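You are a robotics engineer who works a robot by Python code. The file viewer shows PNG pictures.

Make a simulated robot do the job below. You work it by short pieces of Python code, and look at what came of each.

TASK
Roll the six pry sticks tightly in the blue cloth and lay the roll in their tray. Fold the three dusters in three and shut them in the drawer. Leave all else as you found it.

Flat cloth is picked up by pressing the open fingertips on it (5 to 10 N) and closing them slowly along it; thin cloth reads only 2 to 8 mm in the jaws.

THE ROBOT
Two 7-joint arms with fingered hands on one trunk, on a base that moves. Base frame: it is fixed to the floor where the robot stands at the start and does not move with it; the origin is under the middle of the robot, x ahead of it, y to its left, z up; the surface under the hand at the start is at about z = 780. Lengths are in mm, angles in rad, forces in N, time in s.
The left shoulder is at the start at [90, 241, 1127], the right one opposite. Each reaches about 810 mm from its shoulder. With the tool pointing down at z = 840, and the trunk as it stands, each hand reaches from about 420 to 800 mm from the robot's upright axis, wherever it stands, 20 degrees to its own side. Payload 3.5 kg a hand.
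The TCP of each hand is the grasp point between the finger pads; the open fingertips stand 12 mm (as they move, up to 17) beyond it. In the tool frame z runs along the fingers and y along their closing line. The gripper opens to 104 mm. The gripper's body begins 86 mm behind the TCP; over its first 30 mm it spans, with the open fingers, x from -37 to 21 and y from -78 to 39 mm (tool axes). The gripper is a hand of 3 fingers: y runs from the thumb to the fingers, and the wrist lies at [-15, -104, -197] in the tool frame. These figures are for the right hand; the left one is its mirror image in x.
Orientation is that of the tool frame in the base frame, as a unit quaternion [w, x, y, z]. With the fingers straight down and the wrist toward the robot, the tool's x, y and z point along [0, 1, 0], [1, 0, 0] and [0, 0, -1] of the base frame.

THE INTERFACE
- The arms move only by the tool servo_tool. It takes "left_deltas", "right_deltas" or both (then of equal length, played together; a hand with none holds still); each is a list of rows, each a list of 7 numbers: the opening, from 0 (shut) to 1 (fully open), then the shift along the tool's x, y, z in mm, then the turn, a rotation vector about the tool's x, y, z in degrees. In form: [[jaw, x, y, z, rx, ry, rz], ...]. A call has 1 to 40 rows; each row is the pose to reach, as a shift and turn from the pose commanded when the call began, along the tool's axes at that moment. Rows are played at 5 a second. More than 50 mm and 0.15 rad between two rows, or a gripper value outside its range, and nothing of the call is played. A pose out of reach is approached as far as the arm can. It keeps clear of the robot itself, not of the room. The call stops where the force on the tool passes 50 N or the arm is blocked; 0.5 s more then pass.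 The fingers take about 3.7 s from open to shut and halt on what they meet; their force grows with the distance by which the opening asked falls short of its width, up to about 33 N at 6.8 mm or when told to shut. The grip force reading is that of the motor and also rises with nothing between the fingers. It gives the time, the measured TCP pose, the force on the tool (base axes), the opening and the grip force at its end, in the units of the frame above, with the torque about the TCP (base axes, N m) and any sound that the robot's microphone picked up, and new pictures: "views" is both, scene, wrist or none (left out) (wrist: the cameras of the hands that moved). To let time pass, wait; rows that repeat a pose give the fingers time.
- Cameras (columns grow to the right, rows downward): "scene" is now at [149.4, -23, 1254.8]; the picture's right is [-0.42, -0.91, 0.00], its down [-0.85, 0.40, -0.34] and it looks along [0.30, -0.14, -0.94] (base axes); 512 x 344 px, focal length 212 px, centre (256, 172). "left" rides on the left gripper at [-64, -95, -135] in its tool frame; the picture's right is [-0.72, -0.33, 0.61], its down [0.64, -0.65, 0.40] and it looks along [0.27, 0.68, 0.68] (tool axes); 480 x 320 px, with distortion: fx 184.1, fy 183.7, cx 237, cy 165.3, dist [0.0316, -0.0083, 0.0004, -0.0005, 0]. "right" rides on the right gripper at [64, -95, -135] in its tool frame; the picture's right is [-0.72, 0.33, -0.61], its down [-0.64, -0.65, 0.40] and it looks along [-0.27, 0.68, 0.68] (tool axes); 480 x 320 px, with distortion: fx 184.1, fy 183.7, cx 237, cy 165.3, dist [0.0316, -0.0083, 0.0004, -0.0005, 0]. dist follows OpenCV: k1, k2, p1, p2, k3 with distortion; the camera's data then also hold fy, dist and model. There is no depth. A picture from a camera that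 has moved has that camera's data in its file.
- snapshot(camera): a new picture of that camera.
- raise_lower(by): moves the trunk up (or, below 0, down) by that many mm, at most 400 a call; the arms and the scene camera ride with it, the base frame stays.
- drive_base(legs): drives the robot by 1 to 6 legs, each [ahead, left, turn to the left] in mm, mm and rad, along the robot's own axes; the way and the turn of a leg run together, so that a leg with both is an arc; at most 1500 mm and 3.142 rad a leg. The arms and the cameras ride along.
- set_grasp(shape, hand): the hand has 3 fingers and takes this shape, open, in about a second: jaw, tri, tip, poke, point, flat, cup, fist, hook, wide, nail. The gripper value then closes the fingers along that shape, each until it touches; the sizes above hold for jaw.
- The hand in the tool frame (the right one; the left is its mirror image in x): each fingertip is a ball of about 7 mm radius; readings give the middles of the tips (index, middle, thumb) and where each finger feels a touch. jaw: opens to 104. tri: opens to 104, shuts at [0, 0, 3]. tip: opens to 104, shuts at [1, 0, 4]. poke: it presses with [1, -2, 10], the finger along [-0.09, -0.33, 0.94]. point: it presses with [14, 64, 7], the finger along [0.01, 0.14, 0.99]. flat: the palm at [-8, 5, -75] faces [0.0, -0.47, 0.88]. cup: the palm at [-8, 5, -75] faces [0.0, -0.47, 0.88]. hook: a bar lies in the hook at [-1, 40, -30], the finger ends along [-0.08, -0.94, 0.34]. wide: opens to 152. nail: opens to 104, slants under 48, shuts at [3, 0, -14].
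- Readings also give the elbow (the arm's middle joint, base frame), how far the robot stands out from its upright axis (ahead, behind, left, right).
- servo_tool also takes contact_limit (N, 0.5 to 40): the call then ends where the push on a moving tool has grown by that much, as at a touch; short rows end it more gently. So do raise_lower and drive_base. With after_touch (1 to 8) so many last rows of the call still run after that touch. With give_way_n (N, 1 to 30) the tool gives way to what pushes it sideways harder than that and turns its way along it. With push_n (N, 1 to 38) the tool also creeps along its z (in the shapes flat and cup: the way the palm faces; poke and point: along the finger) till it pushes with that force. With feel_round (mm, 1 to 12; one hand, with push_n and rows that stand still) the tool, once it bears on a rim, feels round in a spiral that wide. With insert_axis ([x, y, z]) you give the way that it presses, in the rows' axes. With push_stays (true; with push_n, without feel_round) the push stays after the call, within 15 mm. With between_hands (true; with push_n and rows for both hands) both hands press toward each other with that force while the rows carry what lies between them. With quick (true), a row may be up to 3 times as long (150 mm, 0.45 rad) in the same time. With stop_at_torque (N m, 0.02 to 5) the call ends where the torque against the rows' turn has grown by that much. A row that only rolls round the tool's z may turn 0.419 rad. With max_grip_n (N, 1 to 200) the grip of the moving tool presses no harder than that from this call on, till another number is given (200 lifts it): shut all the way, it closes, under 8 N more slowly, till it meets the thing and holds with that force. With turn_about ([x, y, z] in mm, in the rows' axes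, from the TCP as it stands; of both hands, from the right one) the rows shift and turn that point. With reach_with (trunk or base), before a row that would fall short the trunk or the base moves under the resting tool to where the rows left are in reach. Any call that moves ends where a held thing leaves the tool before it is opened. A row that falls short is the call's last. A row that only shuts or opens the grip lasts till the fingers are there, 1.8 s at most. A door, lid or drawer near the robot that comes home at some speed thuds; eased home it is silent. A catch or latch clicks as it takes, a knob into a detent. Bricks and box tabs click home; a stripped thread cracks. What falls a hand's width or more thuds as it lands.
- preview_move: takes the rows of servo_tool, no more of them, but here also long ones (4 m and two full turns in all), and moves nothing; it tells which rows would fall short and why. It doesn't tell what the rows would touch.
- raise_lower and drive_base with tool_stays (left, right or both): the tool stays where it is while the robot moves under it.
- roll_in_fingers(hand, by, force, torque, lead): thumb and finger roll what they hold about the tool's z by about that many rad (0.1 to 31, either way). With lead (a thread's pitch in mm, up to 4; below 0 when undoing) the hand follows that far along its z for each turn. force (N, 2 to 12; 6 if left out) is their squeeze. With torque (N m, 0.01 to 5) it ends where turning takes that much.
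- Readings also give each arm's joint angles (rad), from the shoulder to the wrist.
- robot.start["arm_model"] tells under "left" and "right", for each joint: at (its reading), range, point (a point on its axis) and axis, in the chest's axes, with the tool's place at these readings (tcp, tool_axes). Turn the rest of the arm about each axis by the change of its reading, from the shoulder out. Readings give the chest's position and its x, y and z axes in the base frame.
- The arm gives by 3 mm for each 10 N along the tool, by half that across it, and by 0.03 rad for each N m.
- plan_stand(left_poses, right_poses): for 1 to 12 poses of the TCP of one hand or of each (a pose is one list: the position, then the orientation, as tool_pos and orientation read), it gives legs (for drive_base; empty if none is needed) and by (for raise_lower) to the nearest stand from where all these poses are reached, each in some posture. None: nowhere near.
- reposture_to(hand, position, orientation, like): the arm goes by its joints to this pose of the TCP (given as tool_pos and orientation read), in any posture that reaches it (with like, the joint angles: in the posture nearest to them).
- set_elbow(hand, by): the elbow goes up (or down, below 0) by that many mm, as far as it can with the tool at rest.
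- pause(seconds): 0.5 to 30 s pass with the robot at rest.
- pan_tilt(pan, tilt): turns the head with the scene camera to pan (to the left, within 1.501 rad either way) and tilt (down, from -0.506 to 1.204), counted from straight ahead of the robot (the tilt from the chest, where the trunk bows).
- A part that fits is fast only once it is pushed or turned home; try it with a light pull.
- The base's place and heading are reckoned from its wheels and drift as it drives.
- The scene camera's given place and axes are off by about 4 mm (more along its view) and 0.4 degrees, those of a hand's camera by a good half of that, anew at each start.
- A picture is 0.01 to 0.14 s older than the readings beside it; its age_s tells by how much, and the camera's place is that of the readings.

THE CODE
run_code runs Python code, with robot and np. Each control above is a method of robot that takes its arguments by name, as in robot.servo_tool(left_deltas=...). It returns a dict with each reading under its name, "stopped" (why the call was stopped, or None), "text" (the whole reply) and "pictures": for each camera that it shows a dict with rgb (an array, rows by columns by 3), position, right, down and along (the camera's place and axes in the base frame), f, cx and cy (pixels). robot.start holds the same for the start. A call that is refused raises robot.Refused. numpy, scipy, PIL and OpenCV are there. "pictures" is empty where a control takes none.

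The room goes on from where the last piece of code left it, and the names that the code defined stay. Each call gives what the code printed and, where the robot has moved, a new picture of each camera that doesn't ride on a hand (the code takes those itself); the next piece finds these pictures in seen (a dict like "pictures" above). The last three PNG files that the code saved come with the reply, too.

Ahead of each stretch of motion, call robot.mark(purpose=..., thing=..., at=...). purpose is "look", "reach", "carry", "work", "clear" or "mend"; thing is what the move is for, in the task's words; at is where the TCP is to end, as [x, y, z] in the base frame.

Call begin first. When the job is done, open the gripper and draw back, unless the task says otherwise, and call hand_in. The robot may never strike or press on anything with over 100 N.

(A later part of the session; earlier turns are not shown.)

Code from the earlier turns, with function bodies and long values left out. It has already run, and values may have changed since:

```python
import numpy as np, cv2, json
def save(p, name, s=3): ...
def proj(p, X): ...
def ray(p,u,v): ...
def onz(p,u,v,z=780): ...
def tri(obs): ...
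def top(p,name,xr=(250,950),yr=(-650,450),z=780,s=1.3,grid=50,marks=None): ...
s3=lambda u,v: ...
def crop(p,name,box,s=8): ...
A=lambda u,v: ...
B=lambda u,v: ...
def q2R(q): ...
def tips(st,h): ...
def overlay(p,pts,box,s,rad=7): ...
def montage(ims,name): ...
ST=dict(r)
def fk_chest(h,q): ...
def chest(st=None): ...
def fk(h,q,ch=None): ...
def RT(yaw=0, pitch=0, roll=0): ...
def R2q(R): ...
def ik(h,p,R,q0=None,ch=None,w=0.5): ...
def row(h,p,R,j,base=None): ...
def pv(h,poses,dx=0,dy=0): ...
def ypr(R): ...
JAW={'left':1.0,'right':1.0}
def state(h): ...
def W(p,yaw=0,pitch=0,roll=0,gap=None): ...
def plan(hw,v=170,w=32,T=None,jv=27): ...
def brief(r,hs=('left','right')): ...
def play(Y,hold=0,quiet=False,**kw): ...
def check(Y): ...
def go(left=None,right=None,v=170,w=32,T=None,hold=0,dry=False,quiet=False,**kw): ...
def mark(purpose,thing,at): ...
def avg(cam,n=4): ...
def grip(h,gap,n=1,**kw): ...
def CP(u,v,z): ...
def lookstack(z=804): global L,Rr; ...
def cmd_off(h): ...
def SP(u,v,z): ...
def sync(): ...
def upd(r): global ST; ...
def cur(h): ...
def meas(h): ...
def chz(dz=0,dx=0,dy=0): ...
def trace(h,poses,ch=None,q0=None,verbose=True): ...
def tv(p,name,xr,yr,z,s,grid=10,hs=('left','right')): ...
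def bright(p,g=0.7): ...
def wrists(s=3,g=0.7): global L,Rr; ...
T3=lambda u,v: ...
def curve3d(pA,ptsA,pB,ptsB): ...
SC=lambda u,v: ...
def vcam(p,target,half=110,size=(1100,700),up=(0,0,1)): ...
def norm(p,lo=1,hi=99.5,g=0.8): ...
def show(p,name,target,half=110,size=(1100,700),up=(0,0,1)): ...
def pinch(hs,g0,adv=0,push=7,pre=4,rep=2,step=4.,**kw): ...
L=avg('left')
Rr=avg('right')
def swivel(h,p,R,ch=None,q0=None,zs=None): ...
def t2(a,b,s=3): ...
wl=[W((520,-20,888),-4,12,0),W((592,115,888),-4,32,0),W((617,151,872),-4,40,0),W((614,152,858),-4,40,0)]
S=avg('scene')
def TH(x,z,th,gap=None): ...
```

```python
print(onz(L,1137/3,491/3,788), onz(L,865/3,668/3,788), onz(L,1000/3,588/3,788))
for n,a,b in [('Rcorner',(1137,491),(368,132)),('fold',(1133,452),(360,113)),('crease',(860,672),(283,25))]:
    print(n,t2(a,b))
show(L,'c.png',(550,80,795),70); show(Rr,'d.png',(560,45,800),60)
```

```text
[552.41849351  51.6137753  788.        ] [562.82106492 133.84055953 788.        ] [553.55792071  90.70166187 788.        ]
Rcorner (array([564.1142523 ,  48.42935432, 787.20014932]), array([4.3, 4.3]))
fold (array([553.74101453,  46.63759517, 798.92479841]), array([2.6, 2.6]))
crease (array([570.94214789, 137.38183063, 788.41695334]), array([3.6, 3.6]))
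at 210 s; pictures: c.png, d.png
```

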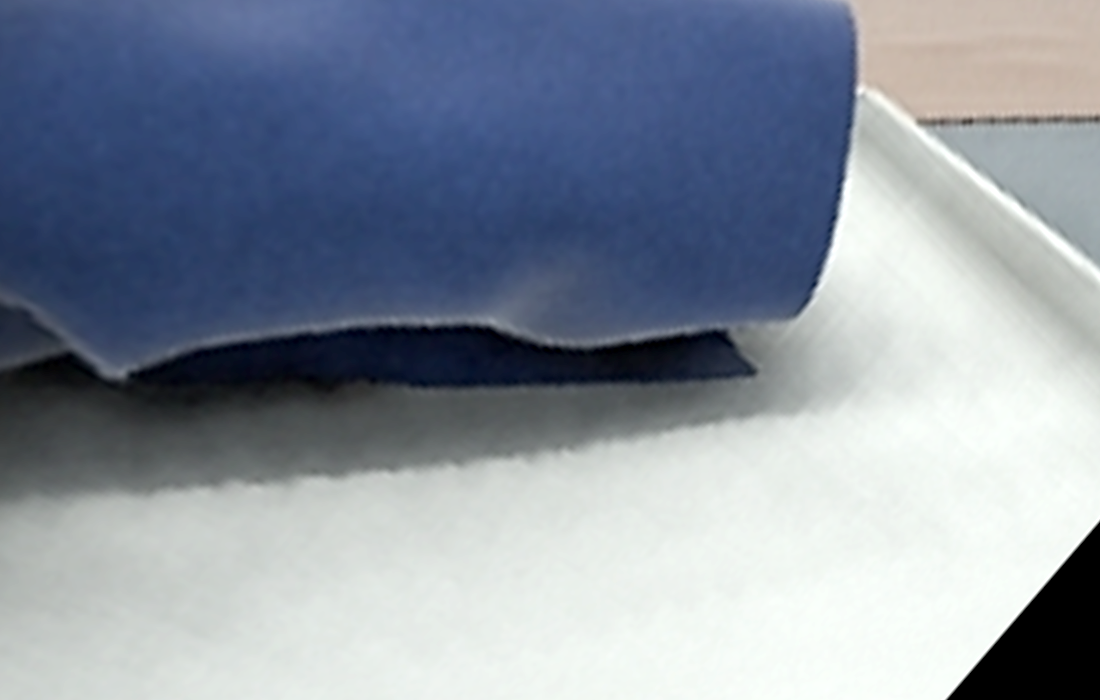

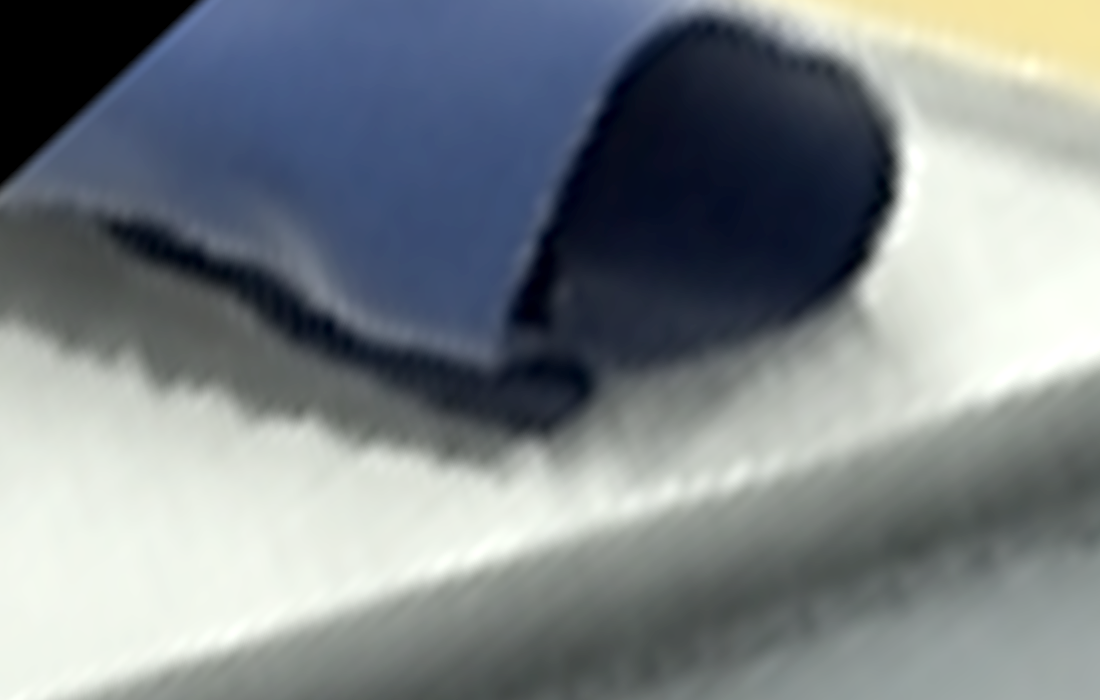

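```python
r=go(left=[TH(536,811,43),TH(510,808,38)],T=[0.6,0.8])
wrists()
show(L,'c.png',(520,100,795),110); show(Rr,'d.png',(530,45,800),70); save(bright(L),'a.png',3)
```

```text
t 211.5 stopped: None
  left [531.4, 157.8, 828.6] [-4.3 38.   0.1] F [0.2, -0.2, -0.6] gap 45.9 grip 11.7 elb [236.0, 424.0, 1038.0]
  + left_touch [[-5.9, 25.8, 4.0], [10.6, 24.9, 4.0], [0.2, -24.0, 2.8]]
  + left joints allow a turn about the tool's z of [5.585, -2.967]
at 212 s; pictures: scene, c.png, d.png, a.png
```

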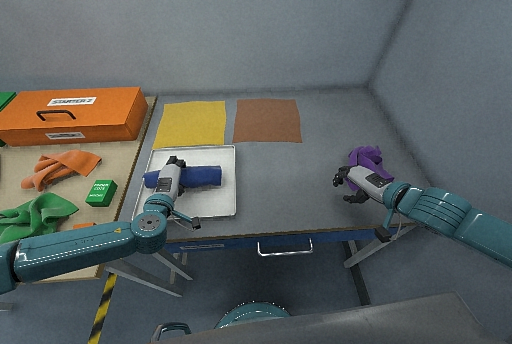

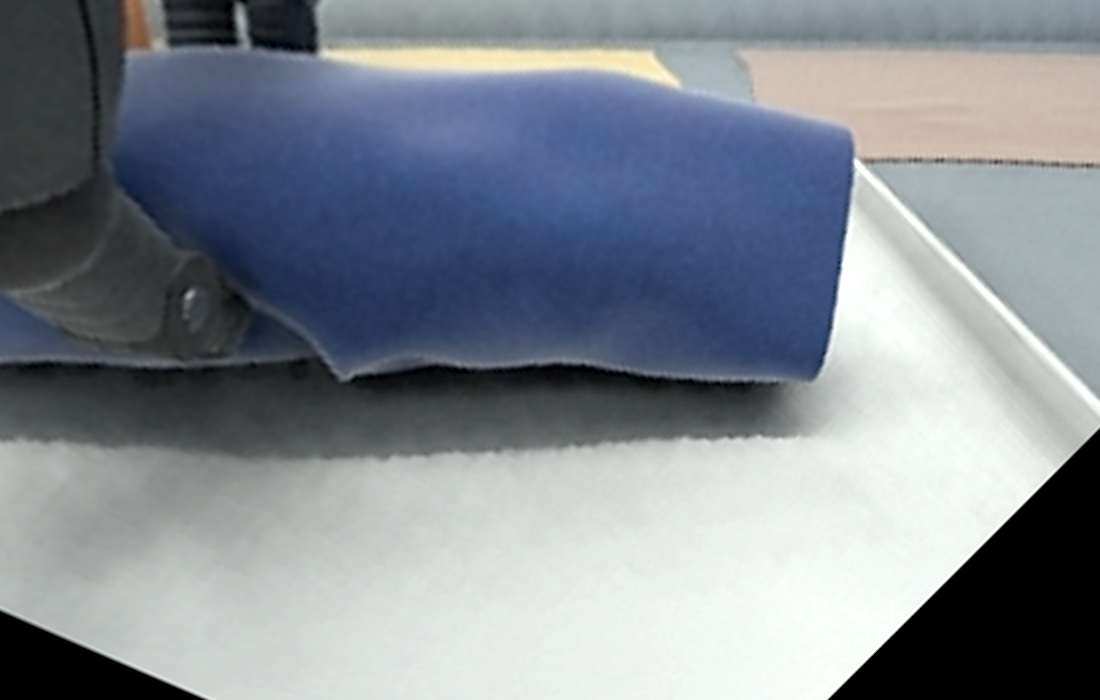

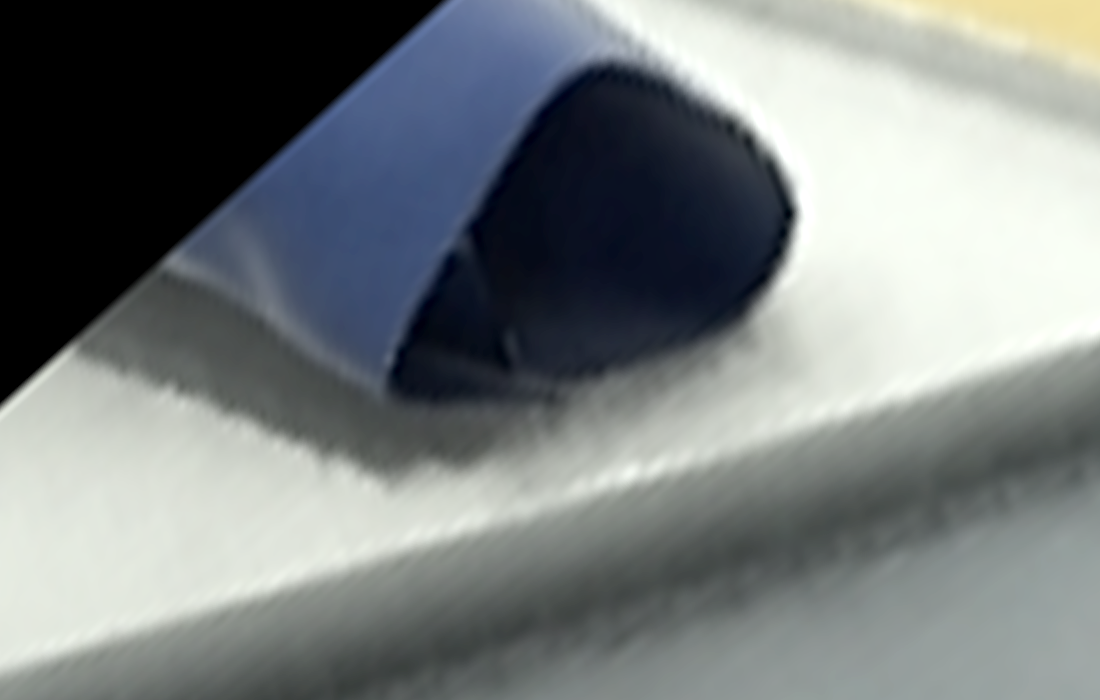

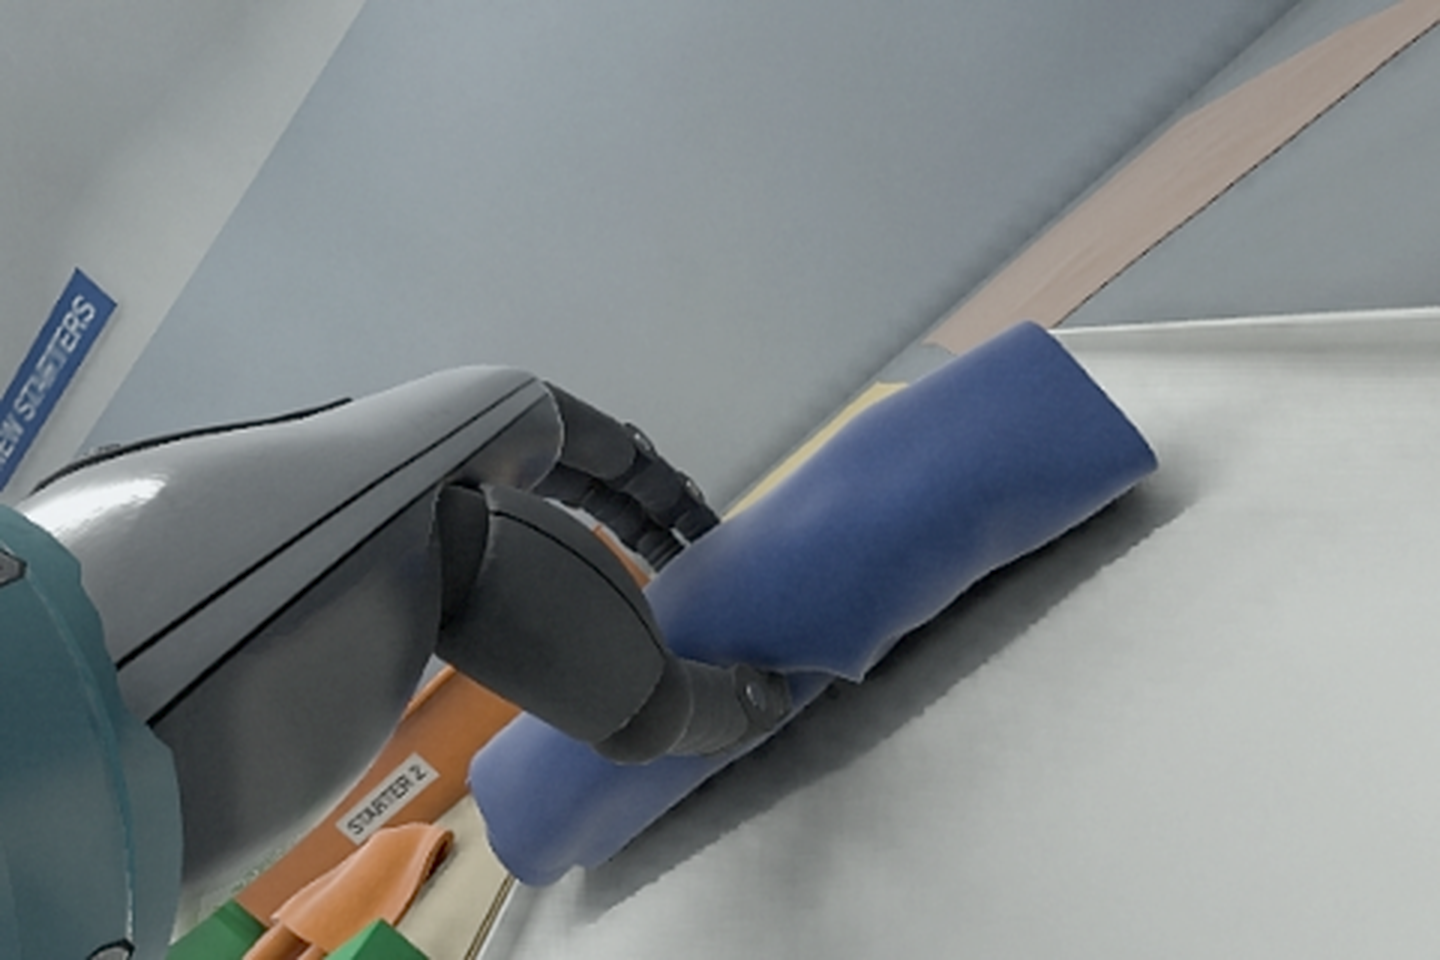

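```python
mark('carry','roll of pry sticks in the blue cloth',[507,159,801])
r=go(left=[TH(497,801,30),TH(485,798.5,15),TH(477,798,1)],T=[0.6,0.7,0.8],contact_limit=6)
print(tips(ST,'left').round(1))
wrists()
show(L,'c.png',(500,100,795),110); show(Rr,'d.png',(505,45,800),70); save(bright(L),'a.png',3)
```

```text
t 214.2 stopped: None
  left [507.2, 158.3, 802.5] [-3.6  1.  -0.1] F [1.5, -0.1, 2.0] gap 45.9 grip 12.1 elb [279.0, 416.0, 1088.0]
  + left_touch [[-5.3, 26.3, 3.9], [11.2, 26.5, 4.0], [-0.5, -23.2, 2.7]]
  + left joints allow a turn about the tool's z of [0.698, -2.618]
[[537.2 150.5 798.7]
 [538.3 166.8 798. ]
 [478.1 159.6 799.4]]
at 214 s; pictures: scene, c.png, d.png, a.png
```

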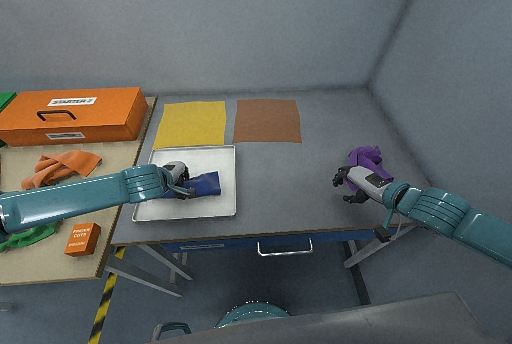

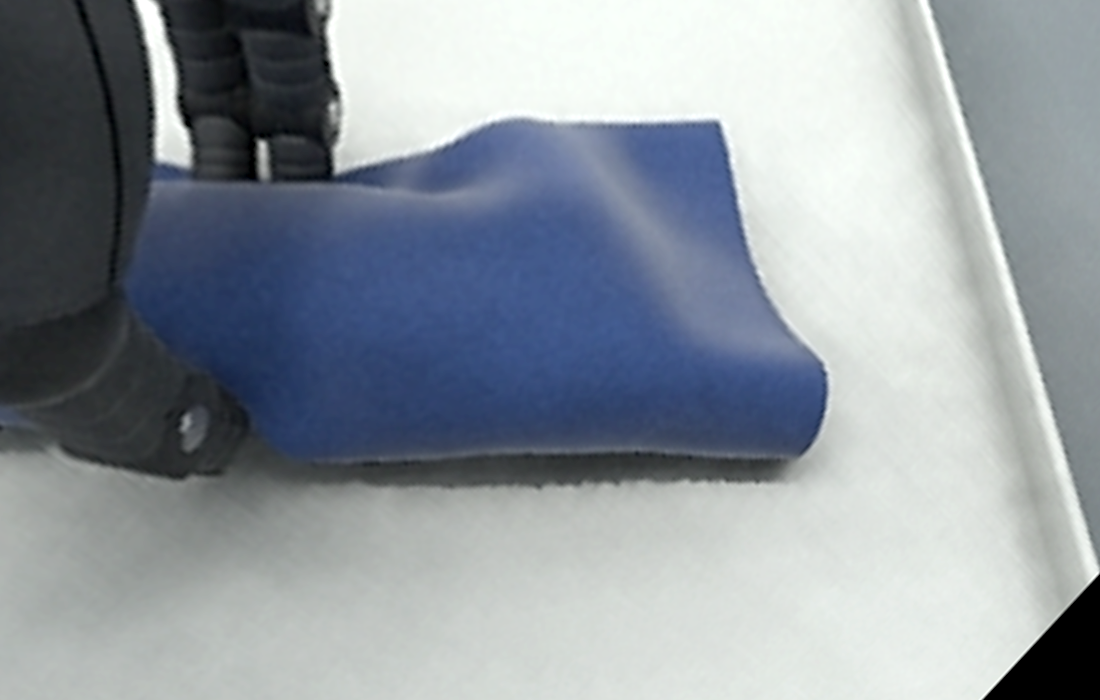

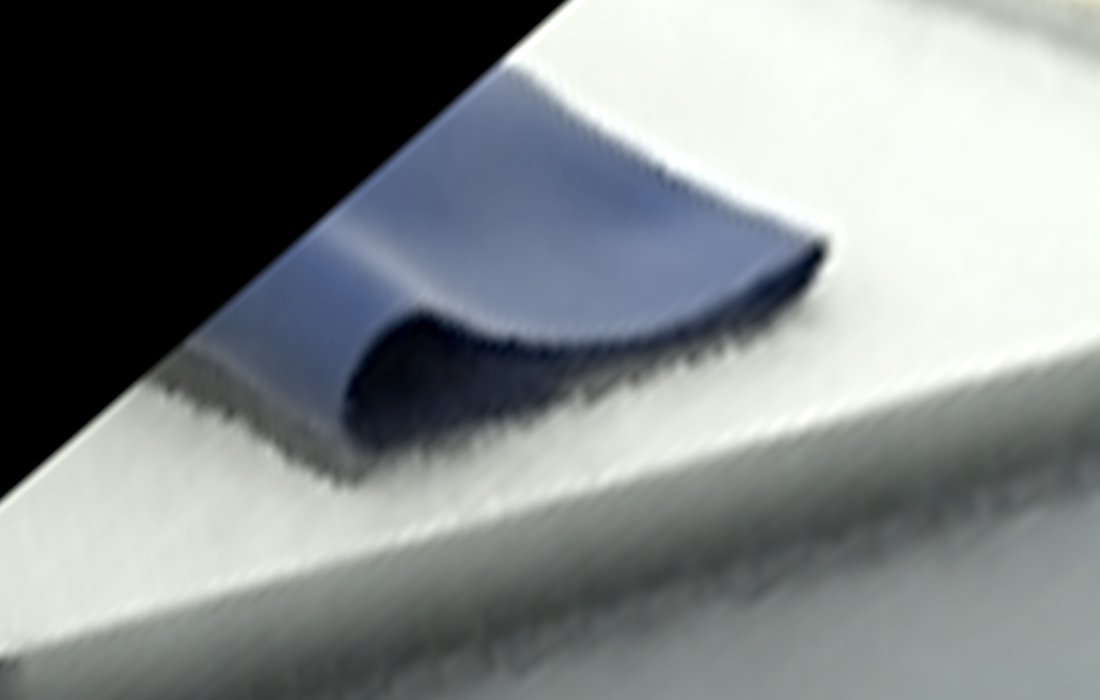

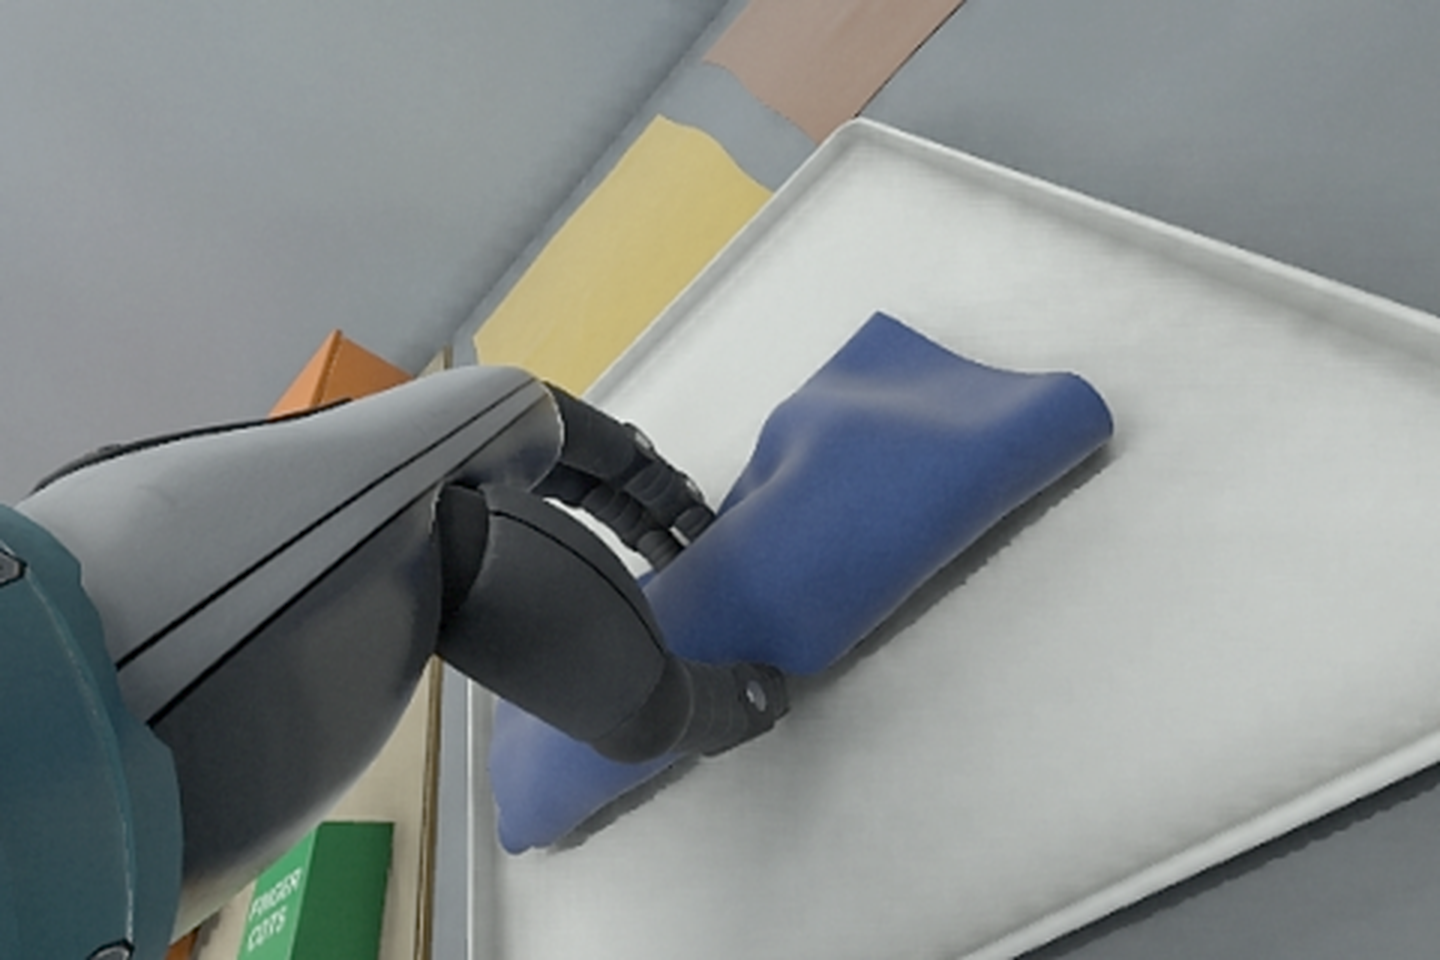

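```python
S=avg('scene')
top(L,'tl.png',(440,600),(0,300),800,3.6,10); top(S,'ts.png',(440,600),(0,300),800,3.6,10)
for n,a,b in [('front',(879,313),None)]:
    pass
Rv=vcam(Rr,(505,45,800),70) if False else None
crop(bright(Rr),'c.png',(70,0,170,60),12)
```

```text
at 214 s; pictures: tl.png, ts.png, c.png
```

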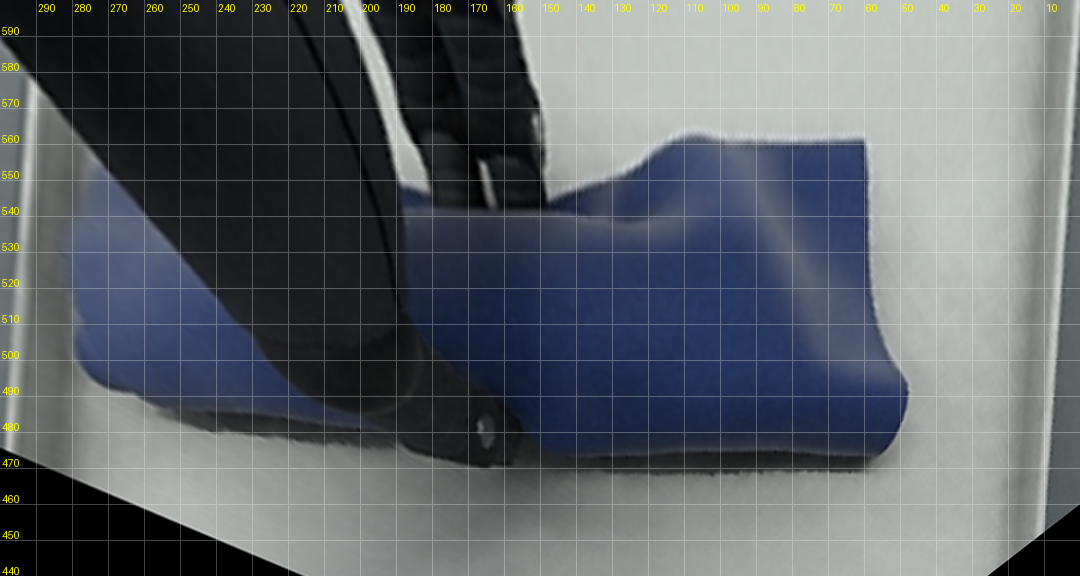

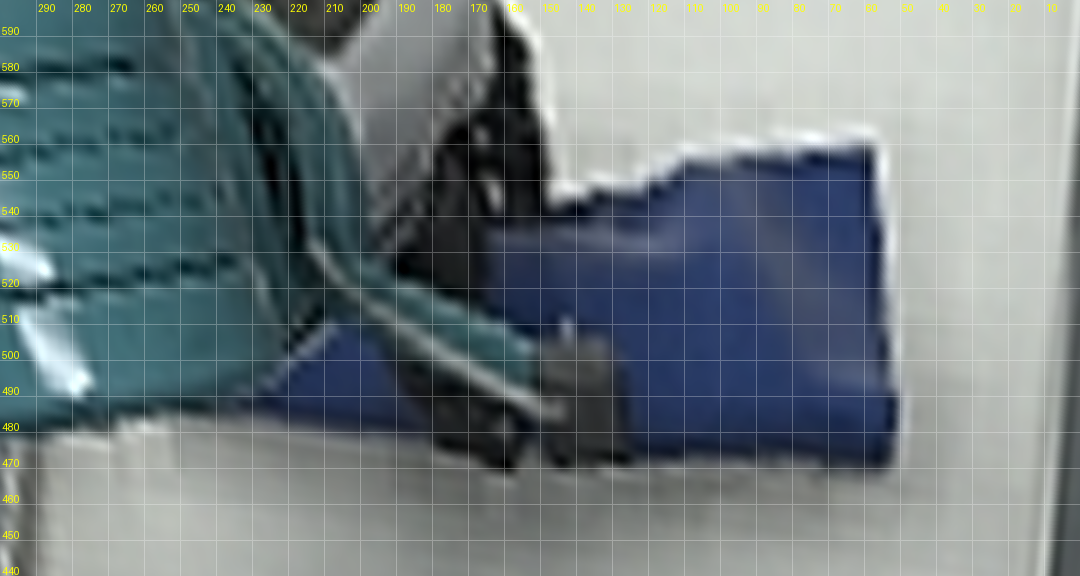

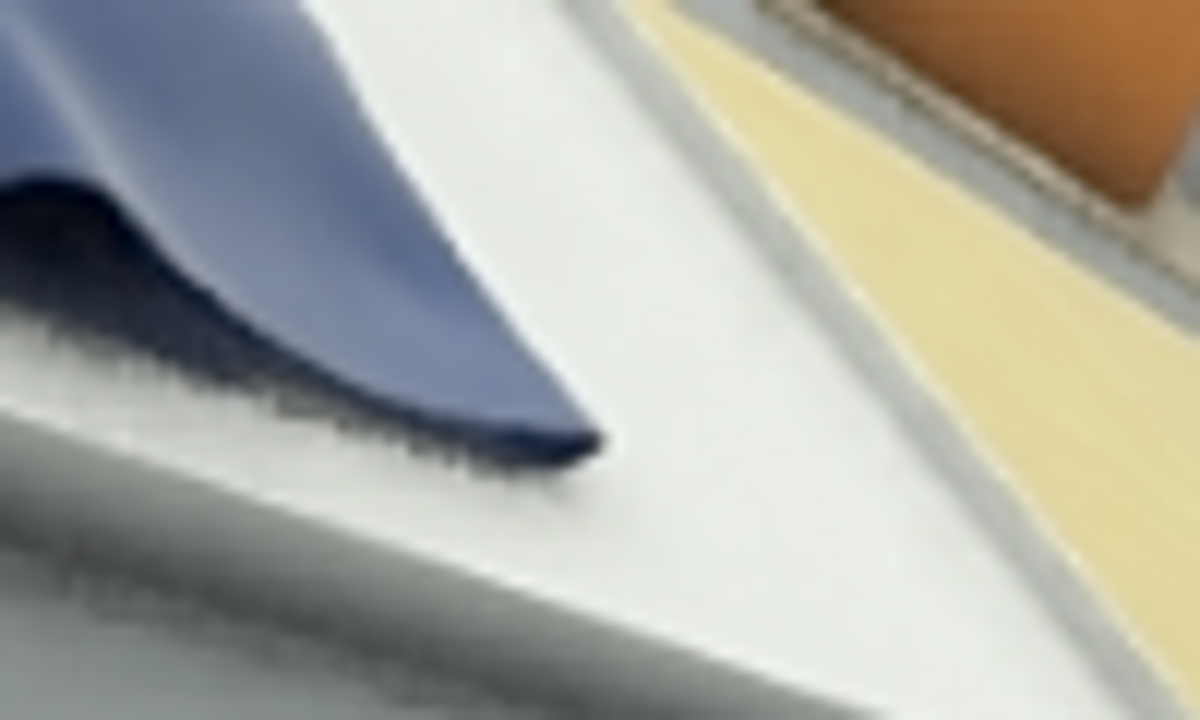

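```python
P0=robot.start['pictures']['scene']
top(P0,'t0.png',(300,720),(-340,40),783,2.4,20)
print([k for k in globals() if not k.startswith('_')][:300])
```

```text
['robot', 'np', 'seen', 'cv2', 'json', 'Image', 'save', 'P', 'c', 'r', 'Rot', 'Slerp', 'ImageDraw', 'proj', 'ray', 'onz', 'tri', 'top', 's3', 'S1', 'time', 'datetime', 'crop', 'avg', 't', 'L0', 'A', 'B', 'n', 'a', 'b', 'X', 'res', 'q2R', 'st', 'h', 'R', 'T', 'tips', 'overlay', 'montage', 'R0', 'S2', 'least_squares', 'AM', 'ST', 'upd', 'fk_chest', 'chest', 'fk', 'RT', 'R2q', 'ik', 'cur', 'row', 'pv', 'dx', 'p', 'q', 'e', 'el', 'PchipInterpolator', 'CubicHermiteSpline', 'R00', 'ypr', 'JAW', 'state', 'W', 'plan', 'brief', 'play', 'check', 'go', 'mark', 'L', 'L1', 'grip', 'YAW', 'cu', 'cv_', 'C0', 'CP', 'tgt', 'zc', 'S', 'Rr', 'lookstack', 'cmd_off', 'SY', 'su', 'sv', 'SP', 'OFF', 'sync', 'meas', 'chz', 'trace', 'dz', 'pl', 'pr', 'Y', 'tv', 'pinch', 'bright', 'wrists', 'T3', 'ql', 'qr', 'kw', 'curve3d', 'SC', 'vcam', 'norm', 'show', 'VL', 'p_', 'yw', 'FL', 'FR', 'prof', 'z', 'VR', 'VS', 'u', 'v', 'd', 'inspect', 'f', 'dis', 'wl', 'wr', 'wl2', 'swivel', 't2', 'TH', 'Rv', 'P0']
at 214 s; pictures: t0.png
```

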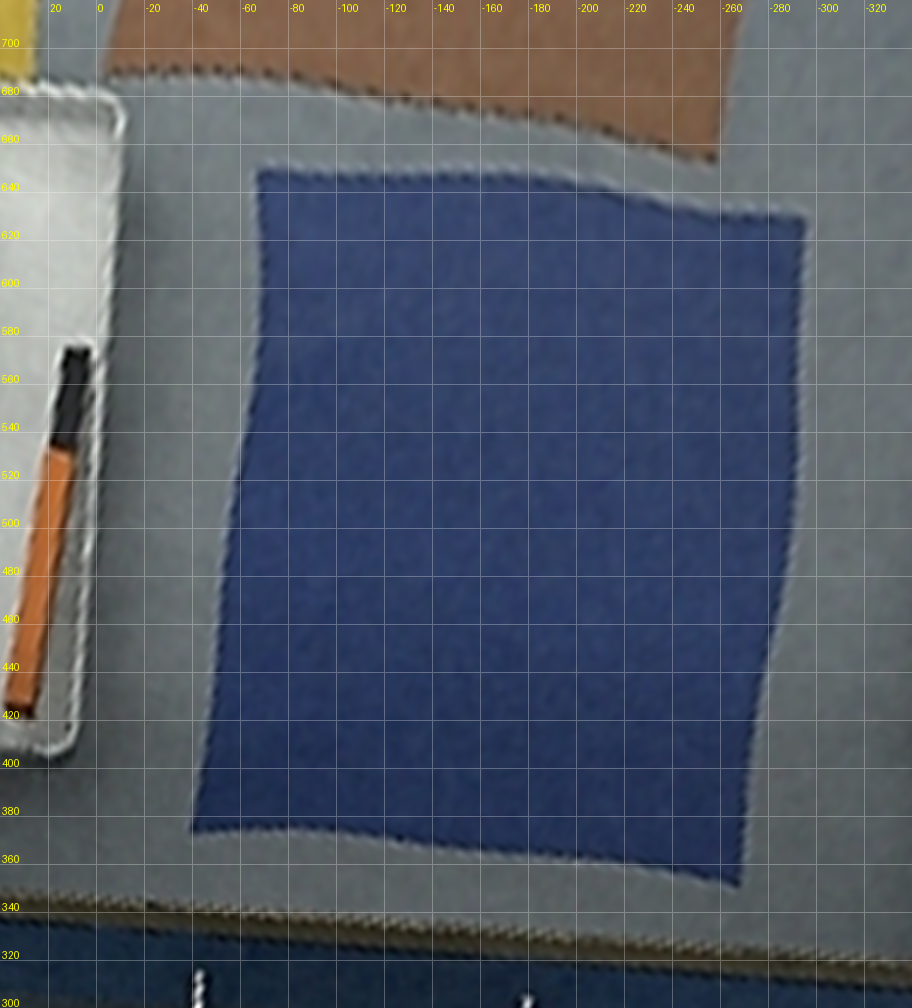

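```python
mark('mend','roll of pry sticks: lay the cloth end out to tighten the wrap',[587,153,818])
r=go(left=[TH(480,826,-4),TH(496,846,-12),TH(522,833,-10),TH(547,814,6),TH(562,803,20)],T=[0.7,0.6,0.5,0.7,0.6])
wrists()
show(L,'c.png',(560,110,795),120); show(Rr,'d.png',(570,45,800),80); save(bright(L),'a.png',3)
```

```text
t 215.5 stopped: stopped in row 6 (left hand): the held thing left the tool; the commanded pose is now the measured one
  left [517.0, 158.2, 836.3] [-4.  -9.2 -0.1] F [-0.1, -0.2, -0.4] gap 36.0 grip 0.0 elb [301.0, 407.0, 1118.0]
  + left joints allow a turn about the tool's z of [1.92, -2.094]
  + stopped in row 6 (left hand) the held thing left the tool; the commanded pose is now the measured one
at 216 s; pictures: scene, c.png, d.png, a.png
```

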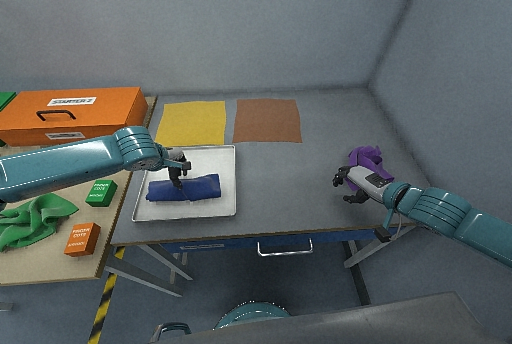

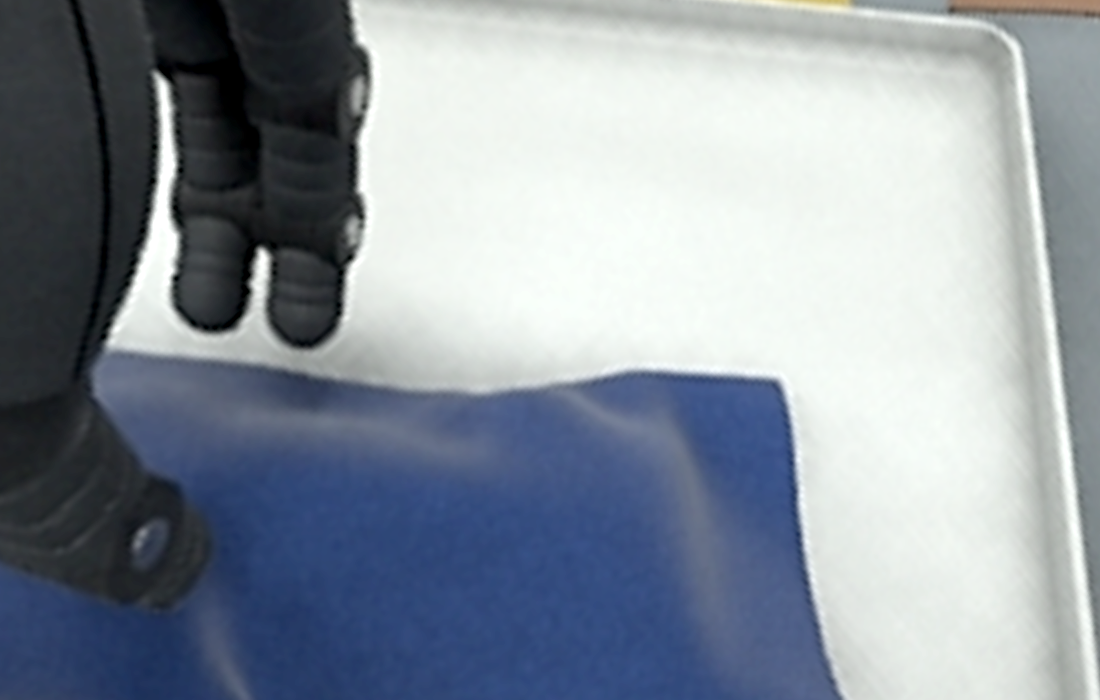

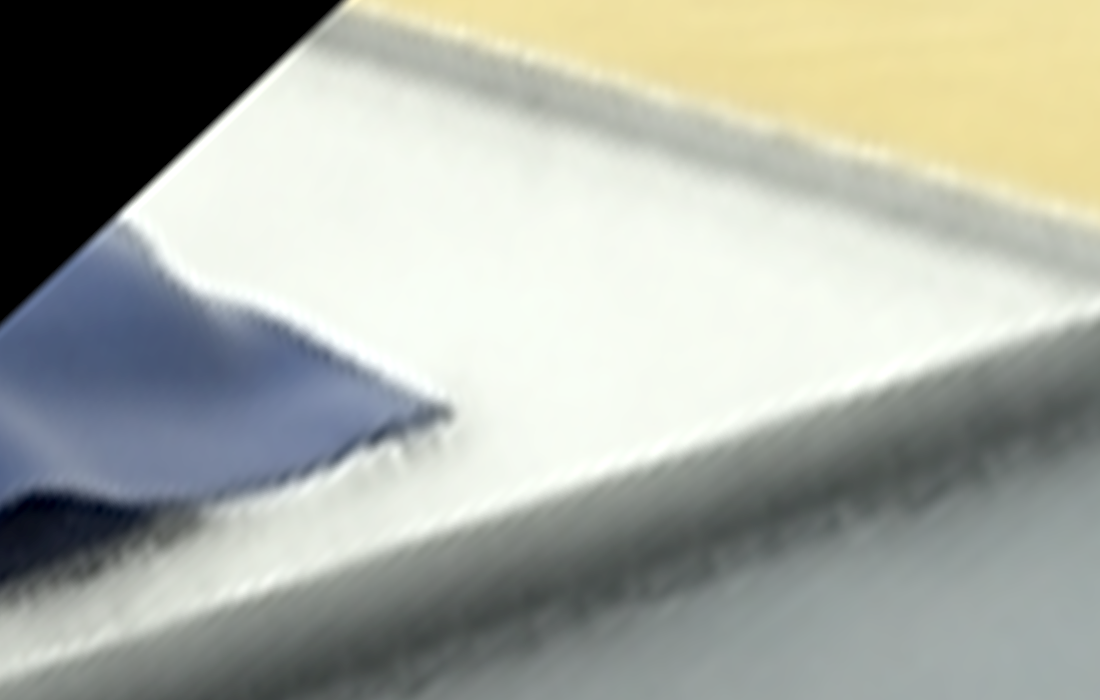

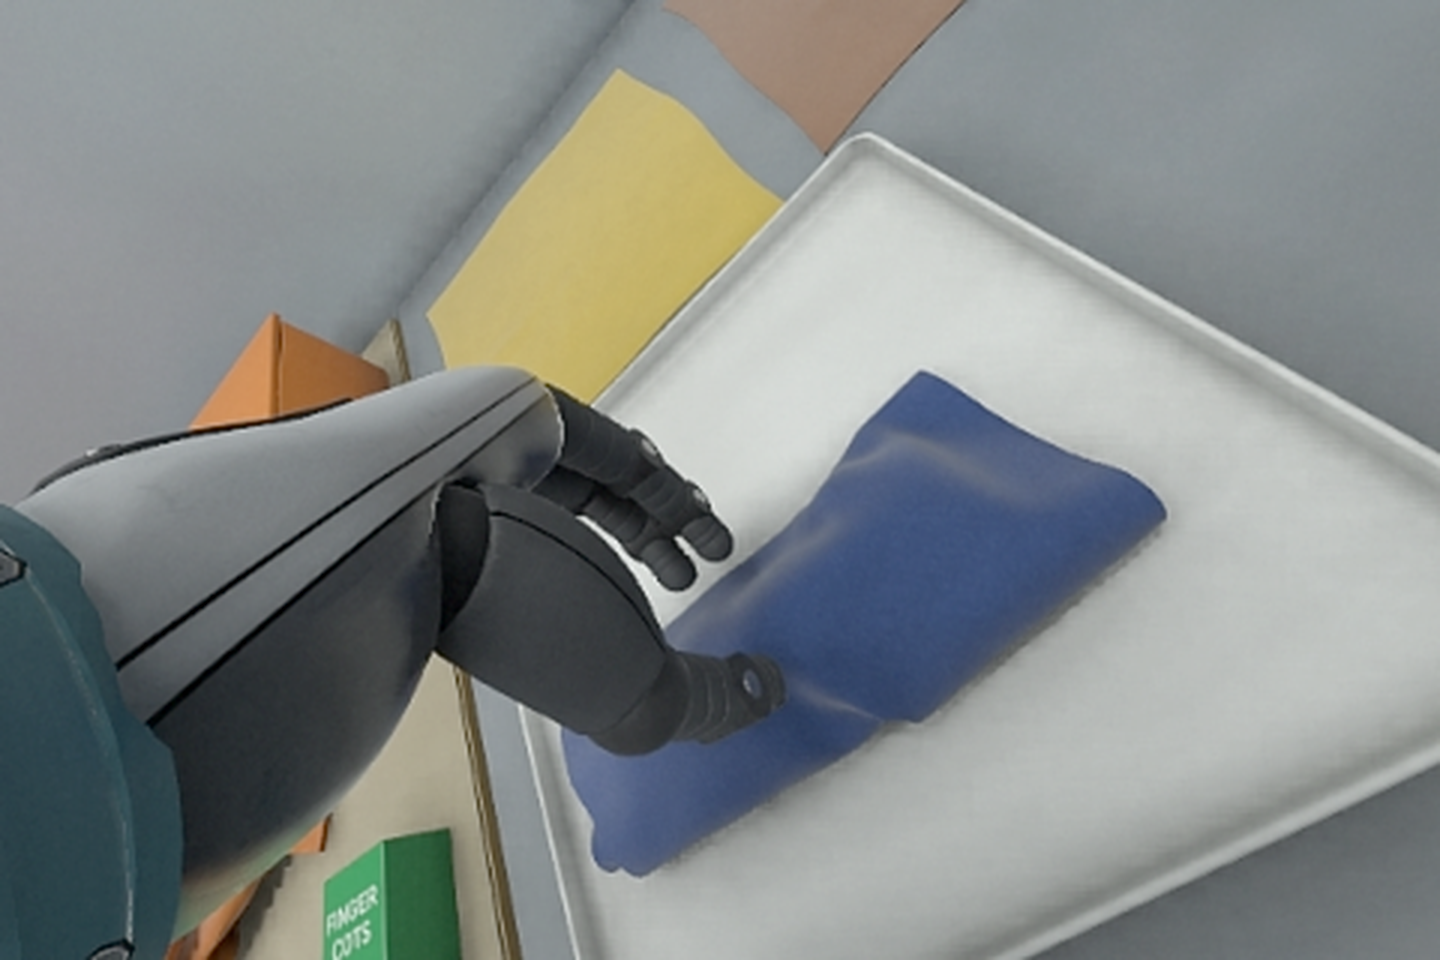

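```python
JAW['left']=ST['left_finger_gap']/104
S=avg('scene')
top(bright(L),'tl.png',(430,600),(0,300),797,3.6,10); top(bright(S),'ts.png',(430,600),(0,300),797,3.6,10)
show(Rr,'c.png',(510,70,800),75)
print(r['text'][:1200])
```

```text
time: 215.5
left_tool_pos: [517.0, 158.2, 836.3]
left_orientation: [-0.058, 0.729, 0.68, -0.055]
left_contact_force: [-0.1, -0.2, -0.4]
left_torque: [0.06, -0.02, -0.01]
left_finger_gap: 36.0
left_grip_force: 0.0
left_shape: jaw
left_fingertips: [[-6.2, 25.7, 4.2], [10.8, 25.7, 3.9], [-0.2, -26.0, 2.8]]
left_joint angles: [1.339, 0.677, -1.625, 1.737, 0.785, -1.127, 1.187]
left_elbow: [301.0, 407.0, 1118.0]
right_tool_pos: [404.9, -284.9, 854.2]
right_orientation: [0.092, 0.582, 0.798, 0.128]
right_contact_force: [0.8, -0.2, 0.2]
right_torque: [0.02, 0.09, 0.06]
right_finger_gap: 27.0
right_grip_force: 0.0
right_shape: jaw
right_fingertips: [[6.2, 22.3, 4.0], [-11.5, 22.5, 3.0], [-0.3, -23.6, 3.1]]
right_joint angles: [-0.3, 1.073, -0.147, 2.274, 0.276, -0.593, 0.689]
right_elbow: [29.0, -504.0, 1062.0]
left joints allow a turn about the tool's z of: [1.92, -2.094]
trunk travel left (down, up): [-304.0, 450.0]
robot x, y, heading: [2.1, -2.2, -0.0]
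stands out: [580.0, 240.0, 470.0, 580.0]
chest position: [44.9, -0.2, 1210.3]
chest axes: [[0.9923, 0.0, -0.1241], [0.0, 1.0, 0.0002], [0.1241, -0.0002, 0.9923]]
head pan, tilt: [-0.148, 0.949]
stopped in row 6 (left hand): the held thin
at 216 s; pictures: tl.png, ts.png, c.png
```

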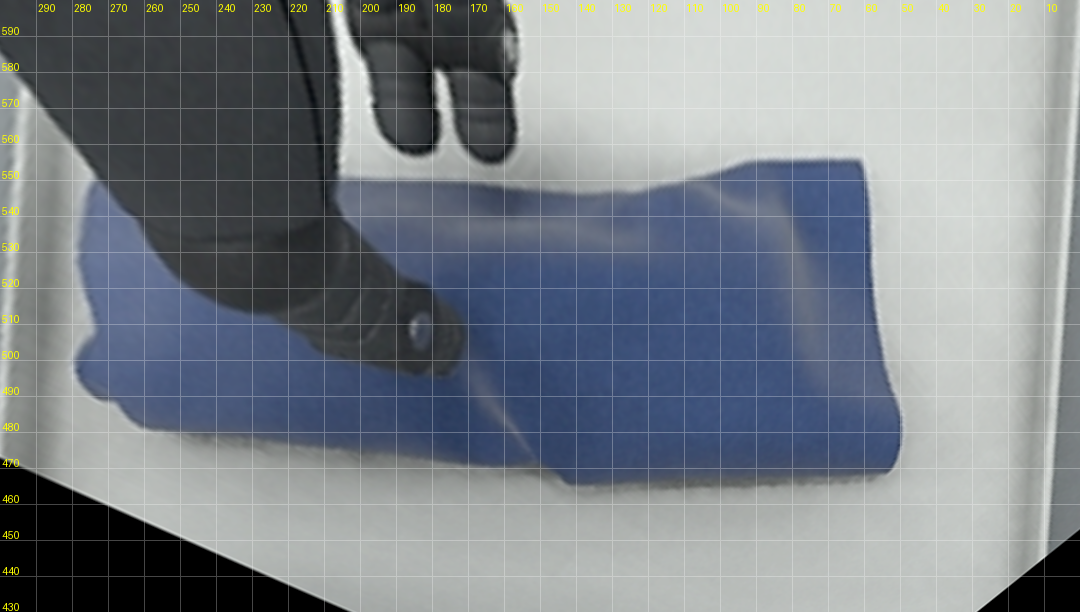

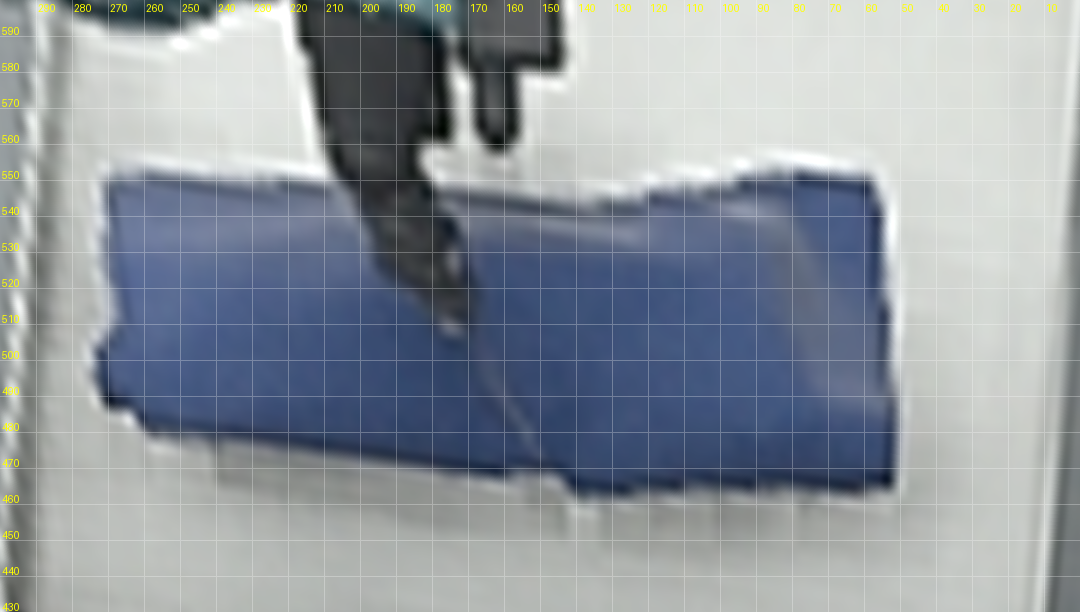

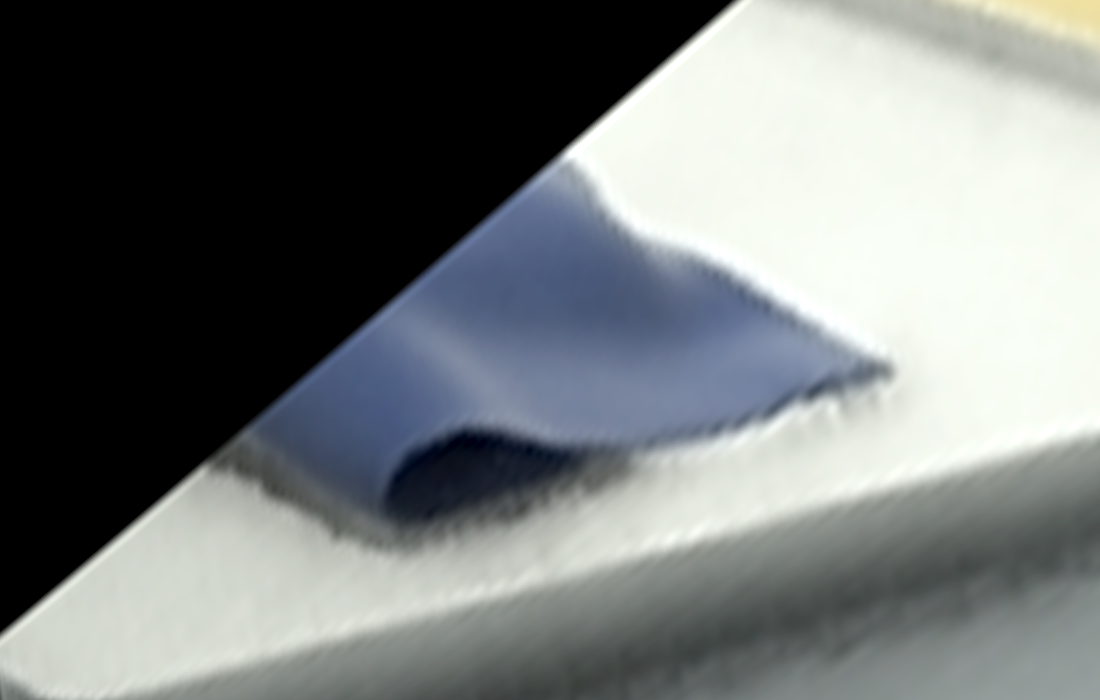

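```python
L=avg('left',8); Rr=avg('right',8); S=avg('scene',8)
def enh(p,lo,hi,ch=2):
    q=dict(p); g=p['rgb'].astype(float).mean(2); g=np.clip((g-lo)/(hi-lo),0,1)*255; q['rgb']=np.dstack([g,g,g]).astype(np.uint8); return q
for n,p in (('L',L),('S',S)):
    u,v=proj(p,np.array([510,120,805.])); print(n,p['rgb'][int(v)-3:int(v)+3,int(u)-3:int(u)+3].mean(), p['position'])
top(enh(L,30,80),'tl.png',(450,570),(40,290),805,4.3,10); top(enh(S,30,80),'ts.png',(450,570),(40,290),805,4.3,10)
crop(Rr,'c.png',(75,0,150,55),14)
```

```text
L 56.25925925925926 [441.5  99.6 984.4]
S 60.5 [ 140.5  -11.1 1353.6]
at 216 s; pictures: tl.png, ts.png, c.png
```

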